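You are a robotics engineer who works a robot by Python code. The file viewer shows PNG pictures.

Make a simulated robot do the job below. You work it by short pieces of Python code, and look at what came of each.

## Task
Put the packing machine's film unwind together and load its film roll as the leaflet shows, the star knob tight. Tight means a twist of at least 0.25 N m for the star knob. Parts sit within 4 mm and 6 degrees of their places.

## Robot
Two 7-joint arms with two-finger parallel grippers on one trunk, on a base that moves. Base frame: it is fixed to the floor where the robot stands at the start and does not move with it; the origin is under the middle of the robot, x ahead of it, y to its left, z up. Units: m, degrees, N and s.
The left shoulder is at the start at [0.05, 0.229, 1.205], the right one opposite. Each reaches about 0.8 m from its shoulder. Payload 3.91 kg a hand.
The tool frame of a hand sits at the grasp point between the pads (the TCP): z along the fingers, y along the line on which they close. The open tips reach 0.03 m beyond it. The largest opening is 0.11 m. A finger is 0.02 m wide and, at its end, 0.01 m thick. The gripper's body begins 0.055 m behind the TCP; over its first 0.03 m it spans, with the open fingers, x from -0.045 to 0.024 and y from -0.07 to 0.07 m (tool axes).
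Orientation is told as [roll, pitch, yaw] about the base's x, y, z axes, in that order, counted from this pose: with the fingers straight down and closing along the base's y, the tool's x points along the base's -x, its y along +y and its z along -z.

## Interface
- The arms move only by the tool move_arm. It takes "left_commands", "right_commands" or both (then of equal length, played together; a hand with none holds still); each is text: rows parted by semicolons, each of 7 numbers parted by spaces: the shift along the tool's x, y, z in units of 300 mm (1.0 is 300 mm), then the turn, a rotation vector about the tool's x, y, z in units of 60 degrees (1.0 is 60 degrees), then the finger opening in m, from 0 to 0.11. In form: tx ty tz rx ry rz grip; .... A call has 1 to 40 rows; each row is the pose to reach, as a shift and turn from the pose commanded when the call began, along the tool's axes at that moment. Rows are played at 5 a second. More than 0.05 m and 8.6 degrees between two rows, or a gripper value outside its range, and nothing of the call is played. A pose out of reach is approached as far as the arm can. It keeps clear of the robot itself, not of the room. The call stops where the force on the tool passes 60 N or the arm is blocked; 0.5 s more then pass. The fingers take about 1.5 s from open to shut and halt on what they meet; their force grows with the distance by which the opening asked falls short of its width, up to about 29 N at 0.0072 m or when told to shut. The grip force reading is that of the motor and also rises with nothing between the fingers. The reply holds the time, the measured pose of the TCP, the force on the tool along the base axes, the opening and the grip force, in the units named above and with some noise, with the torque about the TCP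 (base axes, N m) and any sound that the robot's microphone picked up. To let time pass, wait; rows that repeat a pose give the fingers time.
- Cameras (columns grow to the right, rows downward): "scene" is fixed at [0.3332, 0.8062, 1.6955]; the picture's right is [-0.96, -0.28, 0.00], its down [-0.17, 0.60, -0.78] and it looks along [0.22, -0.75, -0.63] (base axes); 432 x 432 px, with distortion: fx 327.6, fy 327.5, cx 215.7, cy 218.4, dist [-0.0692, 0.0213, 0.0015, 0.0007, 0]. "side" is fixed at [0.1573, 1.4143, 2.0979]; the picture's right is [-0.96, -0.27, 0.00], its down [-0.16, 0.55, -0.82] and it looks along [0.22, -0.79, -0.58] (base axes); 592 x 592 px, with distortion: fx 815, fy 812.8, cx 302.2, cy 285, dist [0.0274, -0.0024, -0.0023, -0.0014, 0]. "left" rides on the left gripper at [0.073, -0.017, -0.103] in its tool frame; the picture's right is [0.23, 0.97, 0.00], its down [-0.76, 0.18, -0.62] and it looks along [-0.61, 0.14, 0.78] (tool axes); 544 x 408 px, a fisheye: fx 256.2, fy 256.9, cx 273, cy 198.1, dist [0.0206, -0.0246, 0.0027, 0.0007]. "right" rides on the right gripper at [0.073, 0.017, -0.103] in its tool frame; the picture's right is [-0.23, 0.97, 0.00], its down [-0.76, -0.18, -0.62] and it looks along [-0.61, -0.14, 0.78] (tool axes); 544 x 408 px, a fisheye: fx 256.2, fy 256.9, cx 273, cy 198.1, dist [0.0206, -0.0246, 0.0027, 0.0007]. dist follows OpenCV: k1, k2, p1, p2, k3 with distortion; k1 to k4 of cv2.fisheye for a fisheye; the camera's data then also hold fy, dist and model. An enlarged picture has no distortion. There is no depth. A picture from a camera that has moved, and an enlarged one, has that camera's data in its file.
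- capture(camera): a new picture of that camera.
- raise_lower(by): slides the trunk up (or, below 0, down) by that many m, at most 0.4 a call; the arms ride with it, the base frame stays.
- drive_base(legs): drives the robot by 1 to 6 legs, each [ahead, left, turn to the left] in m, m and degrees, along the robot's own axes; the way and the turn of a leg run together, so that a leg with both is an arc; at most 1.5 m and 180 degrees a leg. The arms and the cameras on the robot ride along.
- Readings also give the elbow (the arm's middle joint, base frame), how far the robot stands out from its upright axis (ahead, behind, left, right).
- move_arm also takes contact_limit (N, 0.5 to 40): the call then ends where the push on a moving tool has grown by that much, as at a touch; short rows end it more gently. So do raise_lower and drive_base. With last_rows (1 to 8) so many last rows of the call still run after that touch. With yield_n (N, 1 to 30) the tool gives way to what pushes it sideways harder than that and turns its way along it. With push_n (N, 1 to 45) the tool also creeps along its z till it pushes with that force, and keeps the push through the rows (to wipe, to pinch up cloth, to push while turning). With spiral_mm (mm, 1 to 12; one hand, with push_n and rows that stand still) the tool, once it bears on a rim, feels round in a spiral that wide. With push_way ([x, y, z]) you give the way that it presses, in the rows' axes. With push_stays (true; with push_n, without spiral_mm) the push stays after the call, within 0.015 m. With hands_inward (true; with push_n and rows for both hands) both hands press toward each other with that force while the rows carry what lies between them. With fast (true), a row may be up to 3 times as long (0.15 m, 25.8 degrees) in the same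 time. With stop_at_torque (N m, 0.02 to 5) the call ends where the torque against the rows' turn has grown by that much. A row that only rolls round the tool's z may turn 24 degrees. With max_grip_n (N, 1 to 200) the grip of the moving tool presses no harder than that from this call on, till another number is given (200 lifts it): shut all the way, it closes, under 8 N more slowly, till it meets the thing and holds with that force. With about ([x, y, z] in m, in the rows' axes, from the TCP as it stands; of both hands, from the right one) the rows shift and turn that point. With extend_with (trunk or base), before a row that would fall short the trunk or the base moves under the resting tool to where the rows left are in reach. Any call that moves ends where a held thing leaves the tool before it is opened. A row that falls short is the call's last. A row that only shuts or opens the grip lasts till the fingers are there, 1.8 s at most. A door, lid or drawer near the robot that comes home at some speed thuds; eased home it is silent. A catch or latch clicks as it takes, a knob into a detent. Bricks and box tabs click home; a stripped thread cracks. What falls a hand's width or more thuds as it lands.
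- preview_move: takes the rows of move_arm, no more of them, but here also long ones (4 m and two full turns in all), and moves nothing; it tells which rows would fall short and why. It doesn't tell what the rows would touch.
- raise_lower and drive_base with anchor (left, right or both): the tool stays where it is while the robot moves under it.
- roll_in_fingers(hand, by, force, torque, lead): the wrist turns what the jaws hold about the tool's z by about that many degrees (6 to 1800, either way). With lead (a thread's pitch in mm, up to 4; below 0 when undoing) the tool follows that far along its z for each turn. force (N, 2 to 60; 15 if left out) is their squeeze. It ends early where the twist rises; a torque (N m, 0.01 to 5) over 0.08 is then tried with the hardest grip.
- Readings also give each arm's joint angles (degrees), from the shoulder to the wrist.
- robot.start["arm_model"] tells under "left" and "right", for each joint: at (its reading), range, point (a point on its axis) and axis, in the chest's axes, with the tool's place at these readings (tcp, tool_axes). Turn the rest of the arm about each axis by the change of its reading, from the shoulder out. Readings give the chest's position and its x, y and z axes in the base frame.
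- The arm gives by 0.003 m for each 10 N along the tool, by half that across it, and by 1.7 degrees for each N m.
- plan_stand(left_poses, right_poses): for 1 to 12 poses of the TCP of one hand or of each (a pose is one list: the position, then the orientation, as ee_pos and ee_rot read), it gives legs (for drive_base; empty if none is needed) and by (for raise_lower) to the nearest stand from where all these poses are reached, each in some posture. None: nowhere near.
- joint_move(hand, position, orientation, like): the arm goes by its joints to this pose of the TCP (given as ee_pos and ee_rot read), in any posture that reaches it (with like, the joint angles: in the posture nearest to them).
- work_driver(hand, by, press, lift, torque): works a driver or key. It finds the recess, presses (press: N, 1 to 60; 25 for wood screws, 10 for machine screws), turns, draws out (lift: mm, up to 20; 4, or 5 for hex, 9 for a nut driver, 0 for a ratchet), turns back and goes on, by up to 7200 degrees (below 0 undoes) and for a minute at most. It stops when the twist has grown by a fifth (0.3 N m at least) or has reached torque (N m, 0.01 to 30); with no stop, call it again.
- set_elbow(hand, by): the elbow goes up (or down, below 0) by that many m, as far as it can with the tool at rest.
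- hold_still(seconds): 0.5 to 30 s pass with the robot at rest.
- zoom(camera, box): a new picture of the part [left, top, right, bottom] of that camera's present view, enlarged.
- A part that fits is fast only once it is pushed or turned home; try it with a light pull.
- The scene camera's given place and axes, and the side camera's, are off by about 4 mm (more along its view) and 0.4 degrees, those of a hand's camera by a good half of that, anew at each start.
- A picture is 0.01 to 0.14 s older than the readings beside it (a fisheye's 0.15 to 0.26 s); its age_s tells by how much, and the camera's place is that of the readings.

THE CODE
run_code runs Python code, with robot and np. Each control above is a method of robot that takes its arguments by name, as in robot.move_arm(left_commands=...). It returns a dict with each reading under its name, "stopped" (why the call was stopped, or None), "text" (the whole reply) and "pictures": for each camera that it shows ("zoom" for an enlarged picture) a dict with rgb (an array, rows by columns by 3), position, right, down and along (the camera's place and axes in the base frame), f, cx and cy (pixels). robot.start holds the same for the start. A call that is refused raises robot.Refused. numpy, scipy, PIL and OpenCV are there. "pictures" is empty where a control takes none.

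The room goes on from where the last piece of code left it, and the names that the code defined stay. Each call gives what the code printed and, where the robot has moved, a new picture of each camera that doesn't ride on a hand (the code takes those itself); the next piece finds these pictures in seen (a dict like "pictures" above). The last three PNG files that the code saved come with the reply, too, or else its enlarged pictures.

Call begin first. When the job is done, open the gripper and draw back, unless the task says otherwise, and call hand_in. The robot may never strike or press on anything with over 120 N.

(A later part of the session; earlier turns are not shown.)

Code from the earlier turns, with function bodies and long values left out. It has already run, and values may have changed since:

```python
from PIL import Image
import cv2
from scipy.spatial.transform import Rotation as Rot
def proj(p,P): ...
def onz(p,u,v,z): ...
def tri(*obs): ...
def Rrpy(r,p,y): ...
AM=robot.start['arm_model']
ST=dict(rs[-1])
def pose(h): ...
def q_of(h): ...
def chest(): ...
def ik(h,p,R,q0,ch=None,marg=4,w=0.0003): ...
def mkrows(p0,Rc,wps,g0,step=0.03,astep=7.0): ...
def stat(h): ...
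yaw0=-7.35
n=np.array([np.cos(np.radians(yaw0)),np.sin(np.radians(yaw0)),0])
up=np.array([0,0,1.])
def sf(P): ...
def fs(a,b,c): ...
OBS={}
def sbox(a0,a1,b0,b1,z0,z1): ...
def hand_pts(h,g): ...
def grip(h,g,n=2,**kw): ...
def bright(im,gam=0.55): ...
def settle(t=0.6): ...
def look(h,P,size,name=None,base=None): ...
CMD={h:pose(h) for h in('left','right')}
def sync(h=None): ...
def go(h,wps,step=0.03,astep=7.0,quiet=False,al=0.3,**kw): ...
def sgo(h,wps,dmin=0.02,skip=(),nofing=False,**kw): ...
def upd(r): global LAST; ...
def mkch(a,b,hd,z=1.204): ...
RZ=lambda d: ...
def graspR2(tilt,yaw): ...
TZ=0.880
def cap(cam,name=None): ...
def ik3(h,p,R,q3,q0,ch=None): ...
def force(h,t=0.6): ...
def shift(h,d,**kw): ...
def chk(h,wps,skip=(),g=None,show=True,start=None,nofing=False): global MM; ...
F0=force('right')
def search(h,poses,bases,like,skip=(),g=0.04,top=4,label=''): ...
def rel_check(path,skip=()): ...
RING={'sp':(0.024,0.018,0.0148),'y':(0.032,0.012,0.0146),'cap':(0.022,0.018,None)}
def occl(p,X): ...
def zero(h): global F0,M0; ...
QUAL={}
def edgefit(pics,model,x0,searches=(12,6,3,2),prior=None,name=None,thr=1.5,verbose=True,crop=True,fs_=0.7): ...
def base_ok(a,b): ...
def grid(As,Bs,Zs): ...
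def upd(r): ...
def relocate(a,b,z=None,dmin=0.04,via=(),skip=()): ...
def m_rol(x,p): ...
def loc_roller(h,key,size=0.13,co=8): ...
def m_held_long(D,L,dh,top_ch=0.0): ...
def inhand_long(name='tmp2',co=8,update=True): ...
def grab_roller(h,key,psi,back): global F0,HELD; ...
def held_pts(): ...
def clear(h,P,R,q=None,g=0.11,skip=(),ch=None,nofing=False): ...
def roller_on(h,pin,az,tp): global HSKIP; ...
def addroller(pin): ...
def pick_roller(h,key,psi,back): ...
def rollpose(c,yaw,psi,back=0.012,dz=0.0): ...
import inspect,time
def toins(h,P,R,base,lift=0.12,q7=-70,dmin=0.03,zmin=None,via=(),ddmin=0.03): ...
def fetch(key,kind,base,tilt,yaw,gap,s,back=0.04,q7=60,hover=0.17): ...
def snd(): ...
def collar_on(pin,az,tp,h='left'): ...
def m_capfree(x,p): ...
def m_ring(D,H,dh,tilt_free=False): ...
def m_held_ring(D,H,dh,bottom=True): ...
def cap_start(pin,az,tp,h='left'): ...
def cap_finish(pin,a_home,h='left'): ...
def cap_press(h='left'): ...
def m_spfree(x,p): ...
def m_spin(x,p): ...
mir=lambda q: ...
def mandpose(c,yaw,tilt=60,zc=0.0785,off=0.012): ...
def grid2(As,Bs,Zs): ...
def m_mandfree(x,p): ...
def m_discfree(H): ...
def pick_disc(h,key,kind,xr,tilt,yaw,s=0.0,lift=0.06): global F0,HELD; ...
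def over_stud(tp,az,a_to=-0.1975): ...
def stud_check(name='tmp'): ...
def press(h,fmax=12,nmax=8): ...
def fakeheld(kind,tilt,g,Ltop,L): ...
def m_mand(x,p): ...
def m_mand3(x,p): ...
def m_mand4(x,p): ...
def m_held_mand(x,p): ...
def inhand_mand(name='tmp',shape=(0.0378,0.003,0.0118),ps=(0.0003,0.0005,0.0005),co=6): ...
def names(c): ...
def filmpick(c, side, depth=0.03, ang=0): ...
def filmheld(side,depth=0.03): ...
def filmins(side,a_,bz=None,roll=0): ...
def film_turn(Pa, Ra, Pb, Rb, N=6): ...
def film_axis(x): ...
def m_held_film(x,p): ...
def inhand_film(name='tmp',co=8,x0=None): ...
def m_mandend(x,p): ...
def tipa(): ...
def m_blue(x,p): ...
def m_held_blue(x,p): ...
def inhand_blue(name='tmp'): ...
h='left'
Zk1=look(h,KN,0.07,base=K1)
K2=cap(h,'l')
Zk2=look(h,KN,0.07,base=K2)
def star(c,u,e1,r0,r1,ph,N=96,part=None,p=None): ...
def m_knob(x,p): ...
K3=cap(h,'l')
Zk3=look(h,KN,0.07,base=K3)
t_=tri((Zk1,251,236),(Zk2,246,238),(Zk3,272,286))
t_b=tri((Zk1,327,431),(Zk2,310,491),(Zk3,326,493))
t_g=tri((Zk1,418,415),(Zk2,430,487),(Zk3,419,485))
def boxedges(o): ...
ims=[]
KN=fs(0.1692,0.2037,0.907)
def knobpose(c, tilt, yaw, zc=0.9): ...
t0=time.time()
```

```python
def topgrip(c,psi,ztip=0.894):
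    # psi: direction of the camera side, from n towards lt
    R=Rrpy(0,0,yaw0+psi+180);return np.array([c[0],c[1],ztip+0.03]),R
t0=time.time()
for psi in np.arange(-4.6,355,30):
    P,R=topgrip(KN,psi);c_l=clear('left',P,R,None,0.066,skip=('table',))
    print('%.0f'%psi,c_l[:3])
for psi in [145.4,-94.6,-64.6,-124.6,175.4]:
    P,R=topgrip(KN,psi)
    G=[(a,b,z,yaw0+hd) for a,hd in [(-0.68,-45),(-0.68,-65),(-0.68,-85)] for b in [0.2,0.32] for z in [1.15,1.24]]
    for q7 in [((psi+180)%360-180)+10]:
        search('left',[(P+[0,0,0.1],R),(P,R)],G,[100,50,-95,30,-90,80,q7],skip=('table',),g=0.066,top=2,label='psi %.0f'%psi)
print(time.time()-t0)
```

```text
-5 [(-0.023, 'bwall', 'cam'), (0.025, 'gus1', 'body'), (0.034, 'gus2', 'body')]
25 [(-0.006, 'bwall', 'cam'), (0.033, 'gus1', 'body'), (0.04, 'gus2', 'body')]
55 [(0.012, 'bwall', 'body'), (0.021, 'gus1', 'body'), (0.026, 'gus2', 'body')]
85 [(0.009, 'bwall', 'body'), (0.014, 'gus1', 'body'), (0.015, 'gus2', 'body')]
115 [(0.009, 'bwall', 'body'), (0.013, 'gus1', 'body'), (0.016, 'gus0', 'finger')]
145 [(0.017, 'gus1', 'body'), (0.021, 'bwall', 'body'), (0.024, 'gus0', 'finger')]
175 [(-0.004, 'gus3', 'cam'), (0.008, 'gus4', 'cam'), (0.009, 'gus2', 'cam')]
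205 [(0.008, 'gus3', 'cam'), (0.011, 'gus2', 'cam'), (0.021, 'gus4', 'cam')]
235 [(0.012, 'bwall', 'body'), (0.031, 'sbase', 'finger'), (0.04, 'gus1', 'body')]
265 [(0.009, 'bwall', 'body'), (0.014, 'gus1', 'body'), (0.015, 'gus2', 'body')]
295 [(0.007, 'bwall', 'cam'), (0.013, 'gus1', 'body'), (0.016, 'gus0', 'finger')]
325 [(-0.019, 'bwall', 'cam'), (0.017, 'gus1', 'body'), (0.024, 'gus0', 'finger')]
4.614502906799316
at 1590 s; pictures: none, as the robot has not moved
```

```python
sd=cap('side')
def hray(p,u,v):
    X=onz(p,u,v,0.5) if True else None;d=X-p['position'];return p['position'][:2],d[:2]/np.linalg.norm(d[:2])
rays=[hray(sd,271,40),hray(K3,480,84),hray(K3,450,100)]
for r2 in rays[1:]:
    A=np.stack([rays[0][1],-r2[1]],1);t=np.linalg.solve(A,r2[0]-rays[0][0]);print('wall corner',sf(np.array([*(rays[0][0]+t[0]*rays[0][1]),1.0])))
for tilt in [8,12,16]:
  for yaw in [-4.6,10,25.4]:
    P,R=knobpose(KN,tilt,yaw0+yaw);print(tilt,yaw,clear('left',P,R,None,0.062,skip=('table',))[:3])
for tilt in [10,14]:
    P,R=knobpose(KN,tilt,yaw0-4.6)
    G=[(a,b,z,yaw0+hd) for a,hd in [(-0.66,-45),(-0.66,-60),(-0.66,-75)] for b in [0.14,0.22,0.3] for z in [1.1,1.18]]
    search('left',[(P+[0,0,0.08],R),(P,R)],G,[100,50,-95,35,-95,70,20],skip=('table','bwall'),g=0.062,top=4,label='t%d'%tilt)
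```

```text
wall corner [ 0.2647 -0.6191  1.    ]
wall corner [ 0.288  -0.6679  1.    ]
8 -4.6 [(-0.007, 'bwall', 'cam'), (0.015, 'gus1', 'body'), (0.021, 'gus2', 'body')]
8 10 [(-0.002, 'bwall', 'cam'), (0.021, 'gus1', 'body'), (0.027, 'gus2', 'body')]
8 25.4 [(0.009, 'bwall', 'cam'), (0.023, 'gus1', 'body'), (0.027, 'gus2', 'body')]
12 -4.6 [(0.003, 'bwall', 'cam'), (0.009, 'gus1', 'body'), (0.012, 'gus2', 'body')]
12 10 [(0.008, 'bwall', 'cam'), (0.015, 'gus4', 'wrist'), (0.016, 'gus1', 'body')]
12 25.4 [(0.016, 'gus4', 'wrist'), (0.018, 'bwall', 'cam'), (0.018, 'gus1', 'body')]
16 -4.6 [(0.004, 'gus1', 'body'), (0.004, 'gus2', 'body'), (0.006, 'gus4', 'wrist')]
16 10 [(0.0, 'gus4', 'wrist'), (0.01, 'gus2', 'body'), (0.01, 'gus5', 'wrist')]
16 25.4 [(0.002, 'gus4', 'wrist'), (0.01, 'gus2', 'body'), (0.012, 'gus5', 'wrist')]
t10 (-0.66, 0.22, 1.18, -67.35) ((0.011, 'plate', 'fore'), 'm 31 j3 q6 70', array([ 94.,  74., -95.,  45., -93.,  81.,  27.]), array([ 82.,  72., -97.,  42., -86.,  70.,  27.]))
t10 (-0.66, 0.3, 1.18, -67.35) ((0.012, 'gus1', 'body'), 'm 28 j4 q6 72', array([ 93.,  60., -95.,  33., -92.,  81.,  29.]), array([ 82.,  58., -94.,  30., -87.,  72.,  28.]))
t10 (-0.66, 0.3, 1.1, -67.35) ((0.012, 'gus1', 'body'), 'm 25 j6 q6 81', array([103.,  57., -95.,  28., -96.,  90.,  25.]), array([ 93.,  60., -95.,  33., -92.,  81.,  29.]))
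t10 (-0.66, 0.3, 1.18, -82.35) ((0.012, 'gus1', 'body'), 'm 25 j3 q6 68', array([ 96.,  89., -95.,  49., -96.,  83.,  31.]), array([  85.,   86., -103.,   47.,  -83.,   68.,   31.]))
t14 (-0.66, 0.22, 1.18, -67.35) ((0.007, 'gus1', 'body'), 'm 30 j3 q6 66', array([ 94.,  77., -95.,  53., -96.,  78.,  32.]), array([ 83.,  75., -98.,  50., -89.,  66.,  32.]))
t14 (-0.66, 0.3, 1.18, -67.35) ((0.007, 'gus1', 'body'), 'm 33 j3 q6 68', array([ 93.,  65., -95.,  43., -95.,  78.,  35.]), array([ 82.,  63., -95.,  40., -91.,  68.,  35.]))
t14 (-0.66, 0.3, 1.1, -67.35) ((0.007, 'gus1', 'body'), 'm 28 j6 q6 78', array([104.,  62., -95.,  39., -99.,  87.,  32.]), array([ 93.,  65., -96.,  43., -95.,  78.,  35.]))
t14 (-0.66, 0.22, 1.1, -67.35) ((0.007, 'gus1', 'body'), 'm 26 j6 q6 77', array([ 107.,   75.,  -95.,   50., -101.,   89.,   29.]), array([ 97.,  77., -98.,  53., -95.,  77.,  32.]))
at 1590 s; pictures: none, as the robot has not moved
```

```python
OBS['bwall']=sbox(0.262,0.4,-0.7,2.0,0.5,2.0)
sd=cap('side');sc=cap('scene');cp_,cR_=chest();print(sf(cp_))
for nm,qs,qc in [('left hip',(536,462),(378,334)),('left knee',(419,540),(293,362))]:
    t=tri((sd,*qs),(sc,*qc));print(nm,sf(t[0]),'rel',(cR_.T@(t[0]-cp_)).round(3),t[1:])
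z1=robot.zoom(camera='scene',box=[262,230,432,432])['pictures']['zoom'];Image.fromarray(bright(z1['rgb'],0.6)).save('a.png')
z2=robot.zoom(camera='side',box=[340,320,592,592])['pictures']['zoom'];Image.fromarray(bright(z2['rgb'],0.6)).save('b.png')
```

```text
[-0.7124  0.1894  1.1684]
left hip [-0.7881  0.3869  0.8339] rel [-0.074  0.198 -0.335] ([0.0037, 0.0037],)
left knee [-0.5767  0.3659  0.4556] rel [ 0.138  0.175 -0.713] ([0.0078, 0.0078],)
at 1590 s; pictures: a.png, b.png
```

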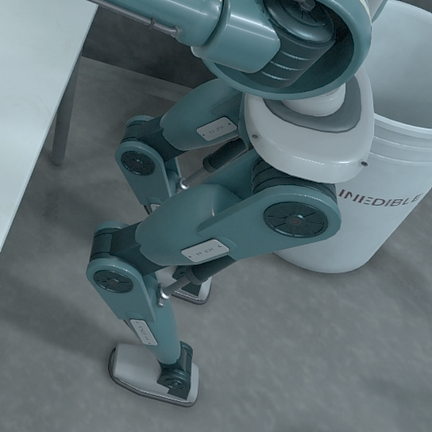

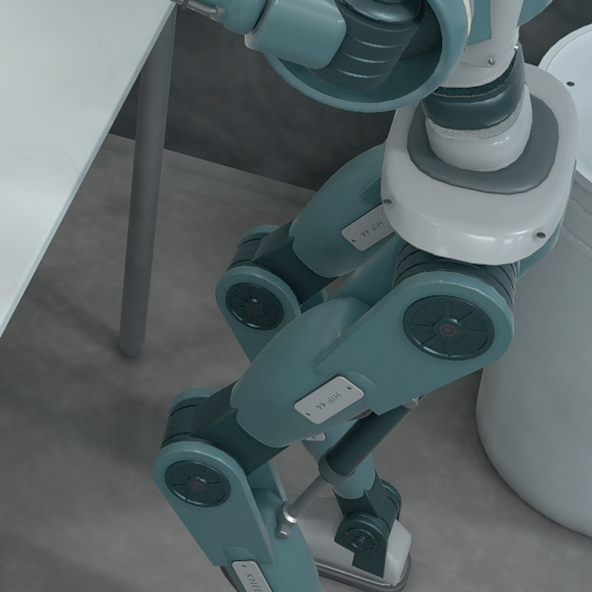

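```python
def wpose(v): return fs(v[0],v[1],v[2]),graspR2(v[3],yaw0+v[4])
def evalpath(ws,base,q3=-95,g=0.062,full=False,skip=('table',)):
    ch=mkch(base[0],base[1],yaw0+base[3],base[2]);poses=[wpose(v) for v in ws][::-1]
    q,e=ik3('left',*poses[0],q3,[85,65,q3,35,-90,70,28],ch)
    if e>0.005: return -1,None
    rg=np.array(AM['left']['range']);rows=[(*poses[0],g)]+mkrows(*poses[0],poses[1:],g,0.025,8);ds=[];mm=np.ones(7)*999;W={}
    for P,R,_ in rows:
        q,e,ea,_p=ik('left',P,R,q,ch,w=0.003)
        if e>0.001: return -1,None
        c=clear('left',P,R,q,g,skip,ch);ds.append(c[0][0]);mm=np.minimum(mm,np.minimum(q-rg[:,0],rg[:,1]-q))
        for d,k,t in c[:4]:
            if k not in W or d<W[k][0]: W[k]=(d,k,t,len(ds)-1)
    ds=np.array(ds);sc=-np.log(np.mean(np.exp(-ds/0.006)))*0.006-max(0,15-mm.min())*0.001
    return sc,(sorted(W.values())[:6],mm.round(0),q.round(0),ds)
Pg,Rg=knobpose(KN,10,yaw0-2);g_=list(sf(Pg))+[10,-2]
ws=[[-0.06,0.34,1.19,45,-25],[0.08,0.275,1.17,35,-30],[0.15,0.225,1.09,20,-15],[g_[0],g_[1],0.99,10,-2],g_]
t0=time.time()
for base in [(-0.67,0.27,1.17,-62),(-0.67,0.31,1.17,-62),(-0.67,0.31,1.17,-72),(-0.67,0.35,1.2,-72),(-0.67,0.31,1.22,-62)]:
    for q3 in [-95,-75]:
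        sc,info=evalpath(ws,base,q3);print(base,q3,round(sc,4),info and info[:3])
print(time.time()-t0)
```

```text
(-0.67, 0.27, 1.17, -62) -95 0.0135 ([(0.008, 'plate', 'fore', 0), (0.01, 'leaf', 'body', 8), (0.011, 'bwall', 'cam', 0), (0.013, 'gus1', 'body', 0), (0.014, 'gus4', 'fore', 0), (0.016, 'gus5', 'fore', 1)], array([ 47.,  25.,  33.,  18.,  57.,  13., 143.]), array([ 123.,  122.,  -70.,  126., -104.,  102.,   29.]))
(-0.67, 0.27, 1.17, -62) -75 0.0153 ([(0.008, 'plate', 'fore', 0), (0.01, 'leaf', 'body', 8), (0.011, 'bwall', 'cam', 0), (0.013, 'gus1', 'body', 0), (0.013, 'gus4', 'fore', 0), (0.016, 'gus5', 'fore', 1)], array([ 64.,  21.,  53.,  18.,  55.,  24., 141.]), array([106., 126., -62., 126., -99.,  91.,  31.]))
(-0.67, 0.31, 1.17, -62) -95 0.0113 ([(0.004, 'plate', 'fore', 0), (0.01, 'leaf', 'body', 8), (0.011, 'bwall', 'cam', 0), (0.012, 'gus4', 'fore', 0), (0.012, 'gus5', 'fore', 0), (0.017, 'gus6', 'fore', 1)], array([ 45.,  31.,  31.,  16.,  55.,  13., 136.]), array([ 125.,  116.,  -76.,  128., -107.,  102.,   36.]))
(-0.67, 0.31, 1.17, -62) -75 0.0136 ([(0.004, 'plate', 'fore', 0), (0.01, 'leaf', 'body', 8), (0.011, 'bwall', 'cam', 0), (0.012, 'gus4', 'fore', 0), (0.012, 'gus5', 'fore', 0), (0.017, 'gus6', 'fore', 1)], array([ 64.,  28.,  52.,  16.,  55.,  22., 134.]), array([ 106.,  119.,  -64.,  128., -102.,   93.,   38.]))
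(-0.67, 0.31, 1.17, -72) -95 0.0116 ([(0.01, 'leaf', 'body', 8), (0.011, 'bwall', 'cam', 0), (0.013, 'gus1', 'body', 0), (0.014, 'plate', 'fore', 0), (0.017, 'gus4', 'fore', 0), (0.019, 'gus5', 'fore', 1)], array([ 51.,  17.,  33.,  16.,  54.,  11., 140.]), array([ 119.,  130.,  -62.,  128., -104.,  104.,   29.]))
(-0.67, 0.31, 1.17, -72) -75 0.0116 ([(0.01, 'leaf', 'body', 8), (0.011, 'bwall', 'cam', 0), (0.013, 'gus1', 'body', 0), (0.014, 'plate', 'fore', 0), (0.017, 'gus4', 'fore', 0), (0.019, 'gus5', 'fore', 1)], array([ 67.,  11.,  53.,  16.,  55.,  23., 140.]), array([103., 136., -57., 128., -98.,  92.,  32.]))
(-0.67, 0.35, 1.2, -72) -95 0.0128 ([(0.009, 'plate', 'fore', 0), (0.01, 'leaf', 'body', 8), (0.011, 'bwall', 'cam', 0), (0.013, 'gus1', 'body', 0), (0.015, 'gus5', 'fore', 0), (0.021, 'gus6', 'fore', 1)], array([ 54.,  17.,  32.,  12.,  54.,  18., 135.]), array([ 116.,  130.,  -70.,  132., -108.,   97.,   37.]))
(-0.67, 0.35, 1.2, -72) -75 0.0128 ([(0.009, 'plate', 'fore', 0), (0.01, 'leaf', 'body', 8), (0.011, 'bwall', 'cam', 0), (0.013, 'gus1', 'body', 0), (0.015, 'gus4', 'fore', 0), (0.017, 'gus5', 'fore', 1)], array([ 71.,  12.,  53.,  12.,  57.,  29., 131.]), array([  99.,  135.,  -64.,  132., -103.,   85.,   41.]))
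(-0.67, 0.31, 1.22, -62) -95 -1 None
(-0.67, 0.31, 1.22, -62) -75 -1 None
7.508183717727661
at 1590 s; pictures: none, as the robot has not moved
```

```python
for i in range(8): OBS.pop('gus%d'%i)
for i in range(8):
    z0=0.89+i*0.04;OBS['gus%d'%i]=sbox(0.015,0.111-(z0+0.012-0.89)*0.094/0.32,0.16,0.177,z0,z0+0.04)
rng=np.random.default_rng(1)
def gscore(v):
    ba,bb,bz_,hd,tilt,yaw,q3=v
    if ba+0.02*np.cos(np.radians(hd))+0.2*abs(np.sin(np.radians(hd)))>-0.475 or abs(yaw+4.6)>8: return -1,None
    P,R=knobpose(KN,tilt,yaw0+yaw,0.903);ch=mkch(ba,bb,yaw0+hd,bz_)
    q,e=ik3('left',P,R,q3,[85,65,q3,35,-90,70,28],ch)
    if e>0.003: return -1,None
    rg=np.array(AM['left']['range']);mm=np.minimum(q-rg[:,0],rg[:,1]-q);c=clear('left',P,R,q,0.062,('table',),ch)
    H_=np.array([d for d,_,_ in c[:6]])
    return -np.log(np.sum(np.exp(-H_/0.004)))*0.004-max(0,26-mm.min())*0.001,(c[:5],q.round(0))
v=np.array([-0.67,0.27,1.17,-62,10,-4,-90]);bs,bi=gscore(v);t0=time.time()
while time.time()-t0<35:
    w=v+rng.normal(size=7)*[0.006,0.02,0.02,4,1,2,5]*rng.choice([0.3,1]);s,i=gscore(w)
    if s>bs: v,bs,bi=w,s,i
print(v.round(3),bs,bi)
```

```text
[ -0.65    0.278   1.13  -54.844  11.934   1.216 -94.092] 0.010822171041503905 ([(0.017, 'bwall', 'cam'), (0.017, 'gus1', 'body'), (0.017, 'gus4', 'fore'), (0.019, 'gus5', 'fore'), (0.019, 'plate', 'fore')], array([ 89.,  58., -94.,  40., -94.,  77.,  39.]))
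at 1590 s; pictures: none, as the robot has not moved
```

```python
BASE=(-0.655,0.278,1.135,-56)
Pg,Rg=knobpose(KN,12,yaw0+0,0.903);g_=list(sf(Pg))+[12,0]
ws=np.array([[-0.07,0.36,1.15,45,-25],[0.06,0.285,1.14,38,-25],[0.13,0.235,1.06,25,-15],[g_[0],g_[1]+0.002,0.965,13,0],g_])
bs,bi=evalpath(ws,BASE,-92);print(bs,bi and bi[:3]);t0=time.time()
while time.time()-t0<50:
    w=ws.copy();i=rng.integers(1,4);w[i]+=rng.normal(size=5)*[0.012,0.008,0.015,3,4]*rng.choice([0.4,1])
    if rng.random()<0.2: w[0,1:]+=rng.normal(size=4)*[0.01,0.015,3,4]
    if w[3,2]<0.96: continue
    s,inf=evalpath(w,BASE,-92)
    if s>bs: ws,bs,bi=w,s,inf
print(ws.round(3),bs,bi)
```

```text
0.009870317567389474 ([(0.001, 'leaf', 'body', 7), (0.01, 'gus5', 'body', 7), (0.013, 'plate', 'body', 9), (0.015, 'gus6', 'body', 7), (0.016, 'bwall', 'cam', 0), (0.016, 'gus1', 'body', 0)], array([ 51.,  28.,  36.,  14.,  56.,  17., 133.]), array([ 119.,  119.,  -71.,  130., -101.,   98.,   34.]))
[[ -0.07    0.37    1.178  47.034 -37.2  ]
 [  0.075   0.281   1.236  45.125 -33.327]
 [  0.169   0.215   1.085  25.649  -9.22 ]
 [  0.167   0.205   0.964  11.864   1.591]
 [  0.168   0.204   0.923  12.      0.   ]] 0.020381243836677207 ([(0.013, 'leaf', 'body', 8), (0.016, 'bwall', 'cam', 0), (0.016, 'gus1', 'body', 0), (0.017, 'gus4', 'fore', 0), (0.017, 'plate', 'fore', 0), (0.018, 'gus5', 'fore', 1)], array([ 40.,  30.,  36.,  20.,  55.,  14., 134.]), array([130., 117., -72., 124., -94., 101.,  19.]), array([0.016, 0.017, 0.017, 0.02 , 0.023, 0.023, 0.02 , 0.017, 0.013,
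       0.018, 0.022, 0.018, 0.022, 0.029, 0.032, 0.04 , 0.053, 0.062,
       0.069, 0.08 , 0.094, 0.11 , 0.128, 0.145]))
at 1590 s; pictures: none, as the robot has not moved
```

```python
Pw,Rw=wpose(ws[0]);sgo(h,(Pw,Rw,0.062),dmin=0.02,step=0.02)
def base_now():
    cp,cR=chest();return np.r_[sf(cp),np.degrees(np.arctan2(cR[1,0],cR[0,0]))-yaw0]
def leg_to(a,b):
    cp,cR=chest();d=cR.T@(fs(a,b,cp[2])-cp);return [float(d[0]),float(d[1]),0.]
upd(robot.drive_base(legs=[leg_to(-0.715,0.28)],anchor='left'));sync();print(base_now(),LAST['stopped']);stat(h)
upd(robot.drive_base(legs=[[0.,0.,float(-56-base_now()[3])]],anchor='left'));sync();print(base_now(),LAST['stopped']);stat(h);print(sf(CMD[h][0]),ST['stands out'])
print(LAST['text'][-600:])
```

```text
chk [(0.057, 'plate', 'finger', 0), (0.076, 'gus6', 'finger', 0), (0.077, 'gus7', 'finger', 0)] ikerr 0.0000 margin 29 j3 q [110.  41. -96.  76. -75.  53.  -2.] n 7
left pos [0.7253, 0.0728, 1.181] rot [0.3, 47.3, 135.5] F [0.3, 0.2, 0.0] M [0.02, 0.01, 0.0] gap 0.0621 gf 0.0 q [109.4, 40.7, -95.2, 76.1, -75.3, 53.5, -2.5] elb [0.3988, 0.3564, 1.2481] chz 1.1684
[-0.7147  0.2811  1.1675  0.7061] None
left pos [0.7247, 0.0735, 1.1794] rot [0.4, 47.2, 135.6] F [-0.3, 0.0, -0.1] M [0.01, -0.03, 0.04] gap 0.0621 gf 0.1 q [111.1, 29.4, -98.3, 74.4, -79.1, 50.2, 8.8] elb [0.4252, 0.3898, 1.269] chz 1.1675
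[ -0.7147   0.2811   1.1673 -55.1138] None
left pos [0.7248, 0.0842, 1.1795] rot [0.3, 47.4, 136.5] F [0.3, -0.5, 0.4] M [0.01, -0.04, 0.01] gap 0.0621 gf 0.0 q [135.2, 117.6, -85.1, 116.1, -101.5, 93.4, 10.8] elb [0.5108, 0.3395, 1.0824] chz 1.1673
[-0.0721  0.381   1.1795] [0.387, 0.295, 0.633, 0.602]

left_elbow: [0.5108, 0.3395, 1.0824]
right_ee_pos: [-0.0552, -0.4027, 1.2926]
right_ee_rot: [45.0, -45.1, -98.7]
right_ft_force: [-0.1, -0.2, 0.2]
right_moment: [-0.01, -0.03, -0.01]
right_finger_gap: 0.0504
right_finger_force: 0.0
right_joint angles: [103.8, 92.7, -49.1, 127.1, -77.5, 76.6, -121.4]
right_elbow: [-0.3801, -0.2229, 1.1778]
trunk travel left (down, up): [-0.388, 0.115]
robot x, y, heading: [0.074, 0.0706, -62.4]
stands out: [0.387, 0.295, 0.633, 0.602]
chest position: [0.0747, 0.0673, 1.1673]
chest axes: [[0.4623, -0.8867, 0.0001], [0.8867, 0.4623, -0.0001], [0.0, 0.0001, 1.0]]
at 1603 s; pictures: scene, side
```

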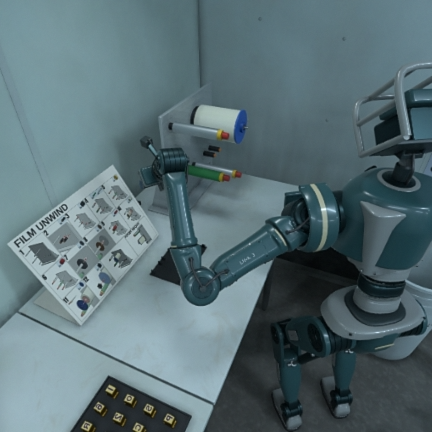

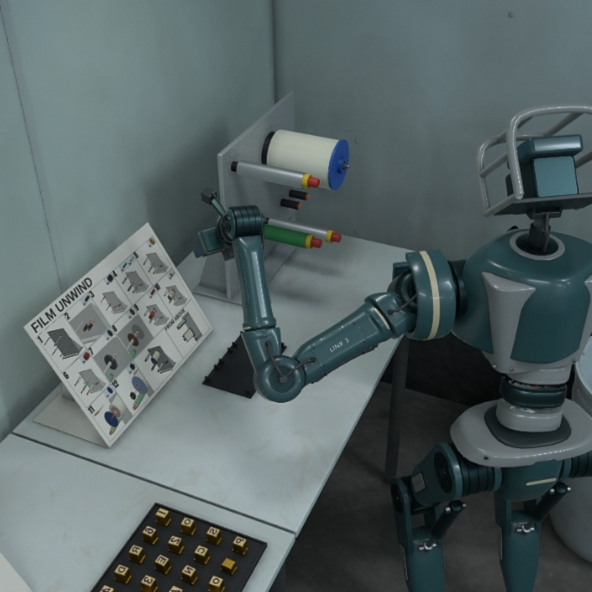

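```python
upd(robot.drive_base(legs=[leg_to(-0.657,0.278)],anchor='left'));sync();print(base_now(),LAST['stopped'])
upd(robot.raise_lower(by=-0.03,anchor='left'));sync();print(base_now(),LAST['stopped']);stat(h)
ws2=[ws[0],ws[1],ws[2],[0.176,0.204,1.04,18,-2],ws[3],ws[4]]
d,e,q=chk(h,[wpose(v) for v in ws2],skip=('table',));print(MM)
sc,info=evalpath(np.array(ws2),tuple(base_now()),q[2]);print(info)
```

```text
[ -0.6572   0.2781   1.1691 -55.0164] None
[ -0.6566   0.2765   1.1391 -55.0113] None
left pos [0.7245, 0.0841, 1.1805] rot [0.3, 47.4, 136.6] F [-0.1, -0.6, -0.1] M [0.02, 0.03, 0.0] gap 0.0621 gf 0.1 q [136.5, 117.0, -76.1, 123.9, -95.9, 103.8, 17.6] elb [0.5684, 0.3301, 1.0523] chz 1.1391
chk [(0.013, 'leaf', 'body', 19), (0.015, 'plate', 'fore', 23), (0.016, 'bwall', 'cam', 30)] ikerr 0.0000 margin 12 j6 q [ 89.  57. -97.  36. -91.  75.  35.] n 31
[ 33.82    30.8013  30.2326  19.9475  56.5775  12.4148 135.2123]
([(0.013, 'leaf', 'body', 9), (0.015, 'plate', 'fore', 0), (0.016, 'bwall', 'cam', 0), (0.016, 'gus1', 'body', 0), (0.016, 'gus4', 'fore', 0), (0.017, 'gus5', 'fore', 1)], array([ 35.,  31.,  30.,  20.,  56.,  13., 135.]), array([135., 116., -76., 124., -96., 102.,  18.]), array([0.015, 0.015, 0.015, 0.016, 0.016, 0.015, 0.015, 0.022, 0.017,
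       0.013, 0.018, 0.022, 0.018, 0.022, 0.029, 0.032, 0.04 , 0.053,
       0.062, 0.069, 0.08 , 0.094, 0.11 , 0.128, 0.143]))
at 1606 s; pictures: scene, side
```

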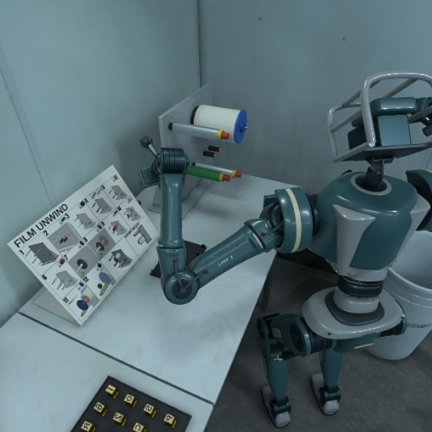

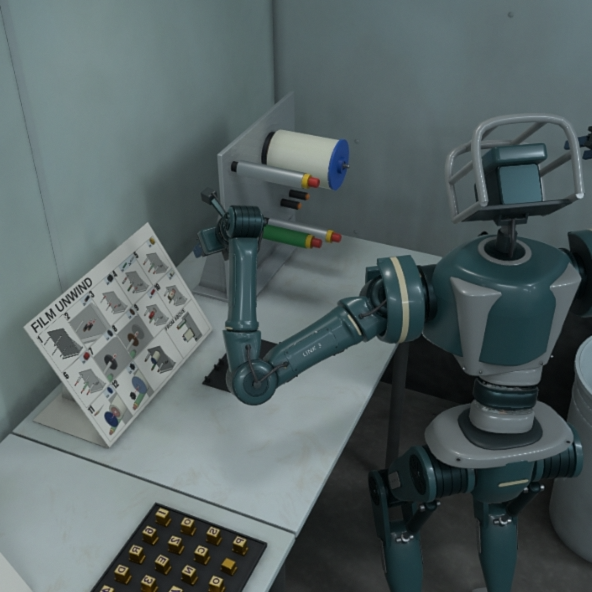

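```python
def realclear(h,g=None,skip=('table',)):
    P,R=pose(h);return clear(h,P,R,q_of(h),ST[h+'_finger_gap'] if g is None else g,skip)[:5]
sgo(h,wpose(ws[1]),dmin=0.02,step=0.02,al=0);print(realclear(h))
zero(h);mid=ws[1]+(ws[2]-ws[1])*0.6
sgo(h,wpose(mid),dmin=0.012,step=0.005,astep=2,al=0,contact_limit=4);print(realclear(h))
settle();K4=cap(h,'l')
```

```text
chk [(0.04, 'plate', 'body', 9), (0.072, 'leaf', 'finger', 9), (0.073, 'gus7', 'finger', 9)] ikerr 0.0000 margin 13 j6 q [ 129.   88.  -85.   89. -105.   91.   16.] n 10
left pos [0.8598, -0.0358, 1.234] rot [-0.2, 45.1, 139.0] F [0.0, 0.3, -0.9] M [-0.01, 0.0, 0.0] gap 0.0621 gf 0.1 q [120.6, 86.6, -76.0, 87.5, -106.1, 91.9, 15.8] elb [0.645, 0.232, 1.1572] chz 1.1342
[(0.039, 'plate', 'body'), (0.07, 'leaf', 'finger'), (0.073, 'gus7', 'finger'), (0.078, 'gus6', 'finger'), (0.085, 'rolT', 'body')]
chk [(0.017, 'plate', 'body', 4), (0.021, 'leaf', 'finger', 5), (0.028, 'gus7', 'body', 5)] ikerr 0.0000 margin 24 j6 q [ 111.   77.  -84.   74. -110.   88.   29.] n 6
left pos [0.9101, -0.0788, 1.1449] rot [-0.1, 33.5, 153.8] F [-0.1, 0.6, 0.5] M [0.0, 0.04, -0.03] gap 0.0621 gf 0.1 q [116.1, 77.6, -90.4, 74.3, -108.8, 86.6, 29.0] elb [0.6568, 0.186, 1.1744] chz 1.1348
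[(0.019, 'leaf', 'finger'), (0.022, 'plate', 'body'), (0.03, 'gus7', 'body'), (0.033, 'gus6', 'body'), (0.055, 'gus5', 'body')]
at 1616 s; pictures: scene, side, l.png
```

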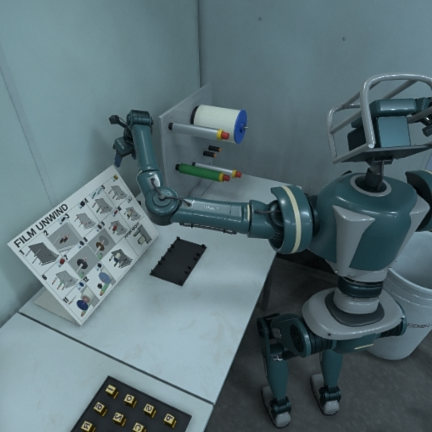

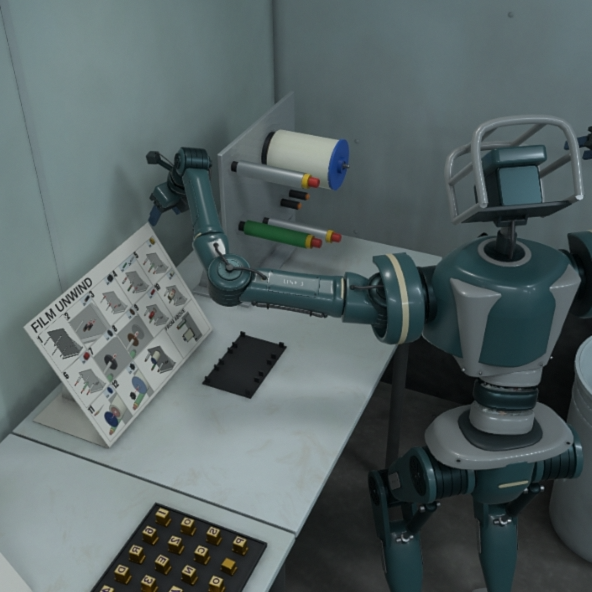

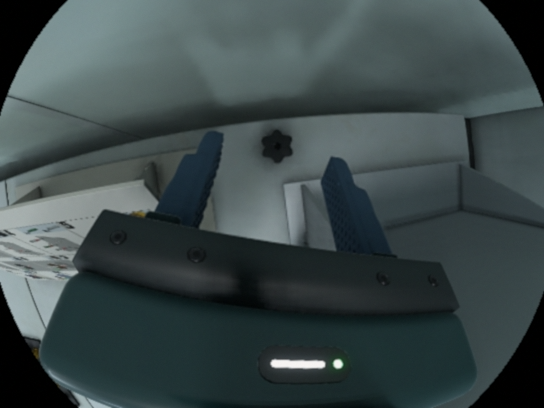

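```python
sd=cap('side');r1=hray(sd,30,170)
for r2 in [hray(K4,100,127),hray(K4,50,109)]:
    A=np.stack([r1[1],-r2[1]],1);t=np.linalg.solve(A,r2[0]-r1[0]);print('wall seam',sf(np.array([*(r1[0]+t[0]*r1[1]),1.0])))
def fitknob(z,c0,zt=0.907,ph=55.4,name='tmp',free=False,co=8):
    m=lambda x,p:[star(np.array([x[0],x[1],x[2]]),up,n,0.0218,0.003,x[3]/10)]
    x=edgefit([z],m,[*c0[:2],zt,np.radians(ph)*10],searches=(co,4,3,2),prior=[.003,.003,0.003 if free else 1e-5,3],verbose=False,thr=1.0,name=name);print('knob',sf(x[:3]),np.degrees(x[3]/10).round(1),QUAL);return x
Zk4=look(h,KN,0.07,base=K4);xk=fitknob(Zk4,KN)
t_=tri((Zk2,246,238),(Zk3,272,286),(Zk4,*proj(Zk4,xk[:3])[0]));print('tri',sf(t_[0]),t_[1:])
sgo(h,[wpose(ws[2]),wpose(ws2[3])],dmin=0.008,step=0.005,astep=2,al=0,contact_limit=4);print(realclear(h))
settle();K5=cap(h,'l')
```

```text
wall seam [0.2649 0.5041 1.    ]
wall seam [0.2678 0.5011 1.    ]
knob [0.1709 0.1993 0.907 ] 55.3 {'frac': np.float64(0.96875), 'res': 0.2676196256226517}
tri [0.1718 0.2008 0.9024] ([0.0012, 0.0012, 0.0022],)
chk [(0.013, 'leaf', 'body', 2), (0.014, 'plate', 'fore', 6), (0.021, 'bwall', 'cam', 6)] ikerr 0.0000 margin 29 j6 q [ 102.   58.  -94.   40. -101.   84.   34.] n 7
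left pos [0.9471, -0.1232, 1.0375] rot [0.1, 18.1, 170.7] F [-0.6, -0.1, -0.5] M [-0.02, -0.01, 0.0] gap 0.0621 gf 0.1 q [101.5, 58.2, -92.5, 40.1, -101.9, 84.4, 34.5] elb [0.6632, 0.0789, 1.1712] chz 1.1348
[(0.015, 'plate', 'fore'), (0.023, 'bwall', 'cam'), (0.029, 'gus7', 'fore'), (0.032, 'gus6', 'fore'), (0.033, 'leaf', 'body')]
at 1623 s; pictures: scene, side, tmp.png, l.png
```

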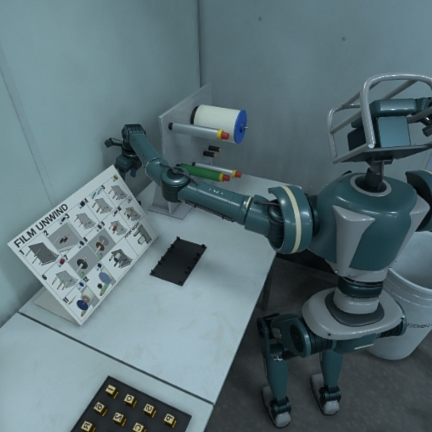

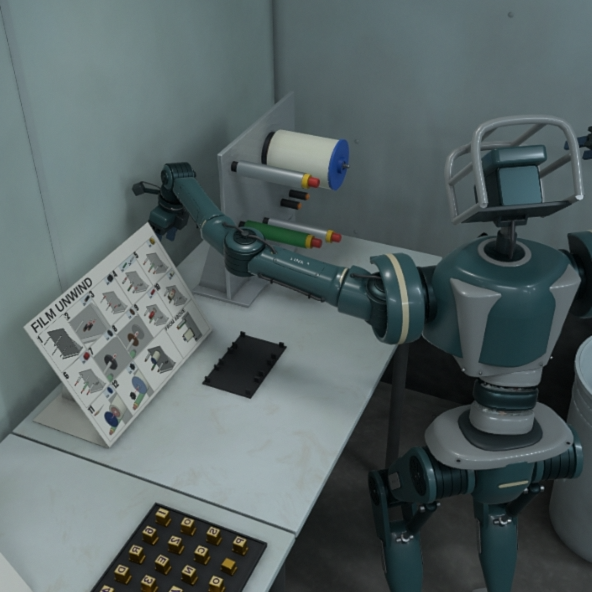

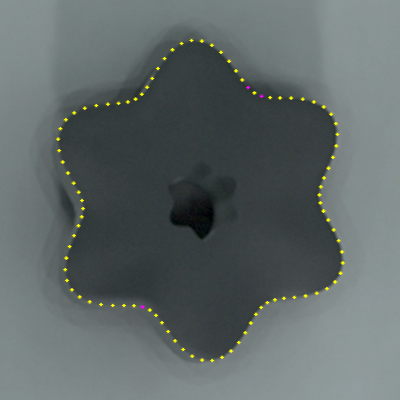

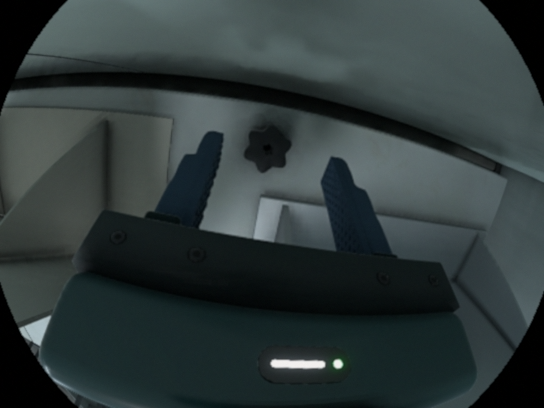

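```python
OBS['bwall']=sbox(0.265,0.4,-0.7,2.0,0.5,2.0)
Zk5=look(h,KN,0.07,base=K5);xk=fitknob(Zk5,xk[:3],0.906,free=False)
t_=tri((Zk2,246,238),(Zk3,272,286),(Zk4,*proj(Zk4,fitknob(Zk4,KN)[:3])[0]),(Zk5,*proj(Zk5,xk[:3])[0]));print('tri',sf(t_[0]),t_[1:])
Pg,Rg=knobpose(xk,12,yaw0-2,0.902)
sgo(h,(Pg+[0,0,0.045],Rg),dmin=0.008,step=0.005,astep=2,al=0,contact_limit=4,skip=('table',));print(realclear(h))
settle();K6=cap(h,'l');Zk6=look(h,xk[:3],0.07,base=K6);xk6=fitknob(Zk6,xk[:3],0.906,free=True);xk=fitknob(Zk6,xk[:3],0.906)
```

```text
knob [0.1716 0.1998 0.906 ] 55.3 {'frac': np.float64(0.9895833333333334), 'res': 0.2504221487191802}
knob [0.1709 0.1993 0.907 ] 55.3 {'frac': np.float64(0.96875), 'res': 0.2676196256226517}
tri [0.1715 0.2005 0.9027] ([0.0016, 0.0015, 0.0019, 0.0011],)
chk [(0.011, 'plate', 'fore', 3), (0.016, 'bwall', 'cam', 3), (0.019, 'gus5', 'fore', 3)] ikerr 0.0000 margin 31 j6 q [ 93.  55. -91.  33. -96.  82.  31.] n 4
left pos [0.9439, -0.1247, 0.9649] rot [-0.1, 12.1, 170.8] F [0.1, -0.3, 0.3] M [-0.06, 0.0, 0.02] gap 0.0621 gf 0.1 q [92.3, 55.3, -91.1, 33.3, -96.3, 81.3, 31.6] elb [0.6611, 0.0611, 1.1453] chz 1.1348
[(0.012, 'plate', 'fore'), (0.015, 'bwall', 'cam'), (0.019, 'gus5', 'fore'), (0.021, 'gus6', 'fore'), (0.029, 'gus7', 'fore')]
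knob [0.1714 0.1997 0.9051] 55.3 {'frac': np.float64(0.9895833333333334), 'res': 0.12944570090457308}
knob [0.1714 0.1997 0.9052] 55.3 {'frac': np.float64(0.9895833333333334), 'res': 0.1228225079182638}
at 1627 s; pictures: scene, side, l.png, tmp.png
```

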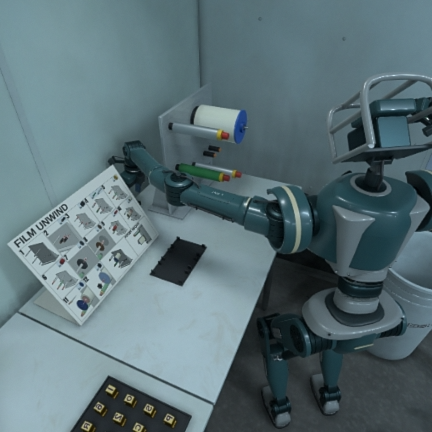

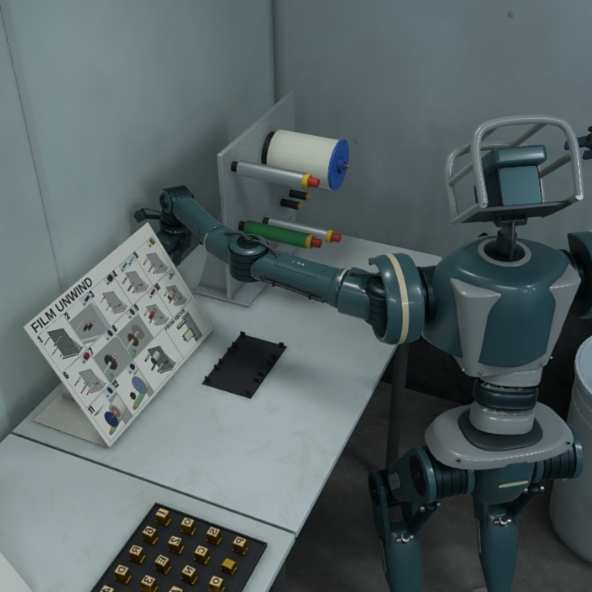

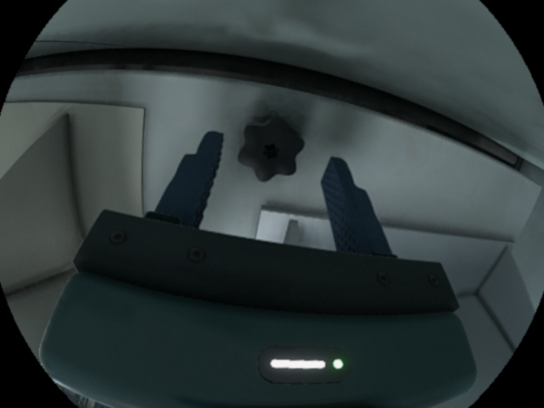

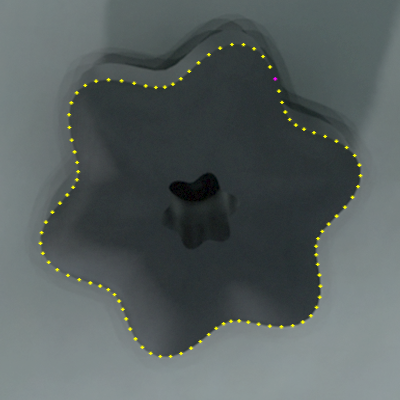

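```python
Rg=graspR2(12,yaw0-4.7);Pg=np.array([xk[0],xk[1],0.8985])-Rg@[0,0,0.019]
sgo(h,[(Pg+[0,0,0.03],Rg),(Pg,Rg)],dmin=0.006,step=0.004,astep=2,al=0,contact_limit=3,skip=('table',));print(realclear(h))
assert not LAST['stopped']
zero(h);grip(h,0.052,2);grip(h,0.0,4);print((force(h)-F0).round(1));stat(h)
settle();K7=cap(h,'l');Zk7=look(h,xk[:3],0.07,base=K7);xk7=fitknob(Zk7,xk[:3],0.905,free=True)
```

```text
chk [(0.012, 'gus1', 'body', 3), (0.013, 'gus4', 'fore', 3), (0.013, 'plate', 'fore', 0)] ikerr 0.0000 margin 33 j4 q [ 86.  56. -91.  35. -94.  76.  30.] n 4
left pos [0.9396, -0.1252, 0.9142] rot [-0.2, 12.1, 167.9] F [-0.8, -0.6, -0.2] M [-0.02, 0.01, 0.0] gap 0.0621 gf 0.1 q [85.8, 56.0, -90.4, 35.0, -94.4, 75.4, 30.3] elb [0.6629, 0.0638, 1.1239] chz 1.1348
[(0.012, 'gus1', 'body'), (0.012, 'gus4', 'fore'), (0.013, 'plate', 'fore'), (0.015, 'gus2', 'body'), (0.016, 'gus5', 'fore')]
[ 0.9 -0.4  0.5]
left pos [0.9395, -0.1252, 0.9146] rot [-0.2, 12.1, 167.9] F [0.9, 0.7, 0.0] M [0.0, 0.0, 0.01] gap 0.0472 gf 29.0 q [85.9, 56.0, -90.5, 35.1, -94.4, 75.5, 30.3] elb [0.6598, 0.0633, 1.126] chz 1.1348
knob [0.1714 0.2    0.9051] 55.4 {'frac': np.float64(0.9895833333333334), 'res': 0.13869624251862203}
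at 1636 s; pictures: scene, side, l.png, tmp.png
```

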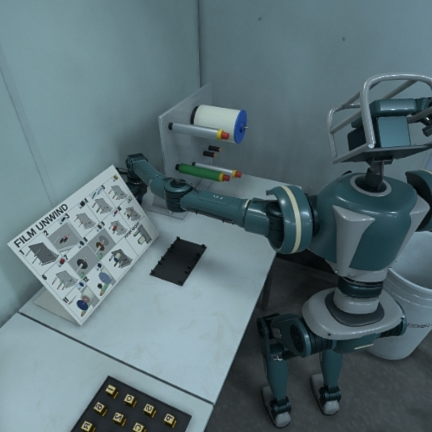

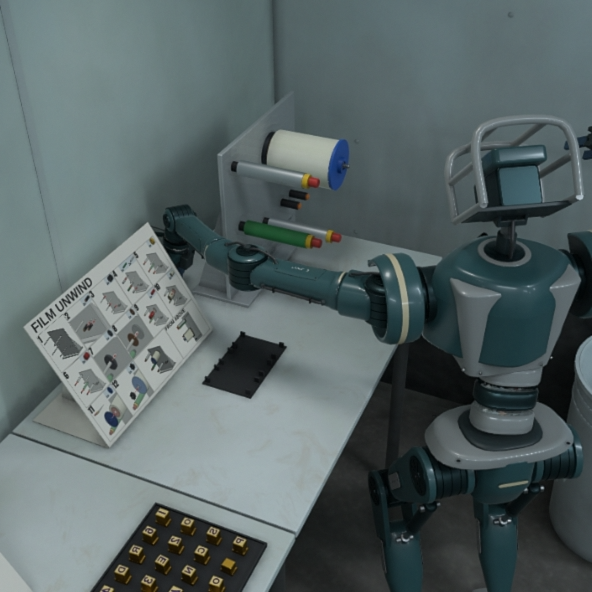

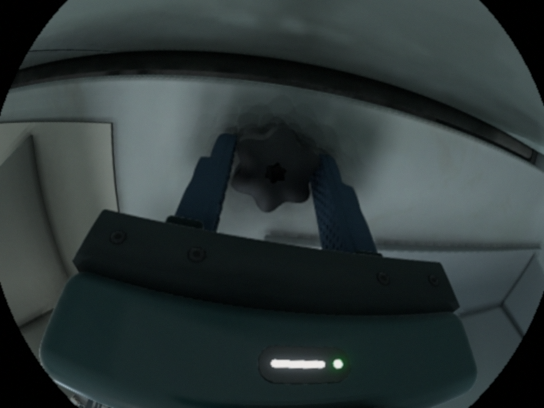

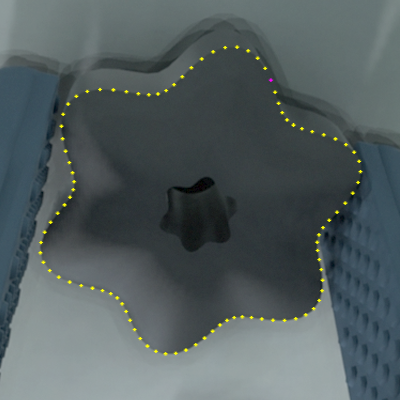

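```python
RING['knob']=(0.05,0.025,0.01)
Pc,Rc=CMD[h];HELD={'h':h,'kind':'knob','ax':Rc.T@(-up),'top':Rc.T@(xk7[:3]-Pc),'L':0.025};HELD['tip']=HELD['top']+0.025*HELD['ax']
KE1=Rc.T@(RZ(np.degrees(xk7[3]/10))@n);print(HELD,KE1)
shift(h,[0,0,0.01],step=0.004);zero(h)
def sgo2(h,wps,dmin,**kw):
    d,e,q=chk(h,wps,skip=('table',),g=0.05)
    if d<dmin or e>0.003: raise RuntimeError('not clear')
    return go(h,wps,**kw)
sgo2(h,[(Pg+[0,0,0.05],Rg),wpose(ws2[3]),wpose(ws[2])],0.008,step=0.005,astep=2,al=0,contact_limit=4);print(realclear(h))
assert not LAST['stopped']
def m_held_knob(x,p):
    P,R=p['tcp'],p['R'];Q=Rot.from_rotvec([x[4],x[5],0]).as_matrix()
    return [star(P+R@x[:3],-R@Q@HELD['ax'],R@Q@KE1,0.0218,0.003,x[3]/10)]
def inhand_knob(name='tmp',co=6):
    settle();P,R=CMD[h];z=look(h,P+R@HELD['top'],0.075)
    x=edgefit([z],m_held_knob,[*HELD['top'],0,0,0],searches=(co,4,3,2),prior=[.002,.002,.002,1,.03,.03],name=name,thr=1.0,verbose=False)
    print('top',x[:3],'moved mm',((x[:3]-HELD['top'])*1000).round(1),'spin %.1f'%np.degrees(x[3]/10),'tilt',np.degrees(x[4:]).round(1),QUAL);return x
inhand_knob()
sgo2(h,[wpose(mid),wpose(ws[1])],0.012,step=0.005,astep=2,al=0,contact_limit=4);assert not LAST['stopped']
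sgo2(h,[wpose(ws[0])],0.02,step=0.02,al=0)
```

```text
{'h': 'left', 'kind': 'knob', 'ax': array([-0.2079, -0.    ,  0.9781]), 'top': array([ 0.0013, -0.0003,  0.0125]), 'L': 0.025, 'tip': array([-0.0039, -0.0003,  0.037 ])} [ 0.4881 -0.8666  0.1038]
chk [(0.014, 'plate', 'fore', 5), (0.017, 'gus5', 'fore', 0), (0.017, 'leaf', 'body', 8)] ikerr 0.0000 margin 30 j6 q [ 107.   66.  -91.   55. -107.   84.   33.] n 9
left pos [0.9441, -0.1104, 1.0838] rot [-0.2, 25.3, 163.5] F [-0.1, 0.8, -0.4] M [0.0, 0.02, -0.02] gap 0.0472 gf 29.4 q [106.5, 65.9, -91.7, 54.1, -106.5, 83.5, 32.7] elb [0.6655, 0.123, 1.1822] chz 1.1387
[(0.016, 'leaf', 'body'), (0.026, 'plate', 'wrist'), (0.039, 'gus7', 'wrist'), (0.042, 'gus5', 'body'), (0.044, 'gus6', 'body')]
top [ 0.0012 -0.0003  0.0129] moved mm [-0.1 -0.   0.4] spin 0.1 tilt [-0.3 -0.2] {'frac': np.float64(0.9895833333333334), 'res': 0.1488929596018644}
chk [(0.013, 'leaf', 'body', 0), (0.015, 'plate', 'wrist', 1), (0.028, 'gus7', 'body', 2)] ikerr 0.0000 margin 24 j6 q [ 124.   87.  -80.   88. -106.   91.   16.] n 10
left pos [0.8595, -0.033, 1.2343] rot [0.1, 44.8, 139.7] F [-0.7, 0.6, 0.0] M [-0.01, 0.0, 0.01] gap 0.0472 gf 29.3 q [120.8, 87.3, -76.9, 88.3, -105.9, 91.5, 16.6] elb [0.6405, 0.2383, 1.1629] chz 1.1387
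chk [(0.05, 'plate', 'body', 0), (0.077, 'leaf', 'held', 0), (0.079, 'gus7', 'finger', 0)] ikerr 0.0000 margin 17 j6 q [127. 117. -72. 124. -94.  98.  19.] n 10
left pos [0.7261, 0.0748, 1.1772] rot [-0.3, 47.0, 135.3] F [0.3, 0.1, -0.3] M [-0.02, 0.03, -0.01] gap 0.0472 gf 29.2 q [131.3, 116.8, -74.4, 124.1, -94.9, 100.3, 18.3] elb [0.5679, 0.3373, 1.0611] chz 1.1393
at 1658 s; pictures: scene, side, tmp.png
```

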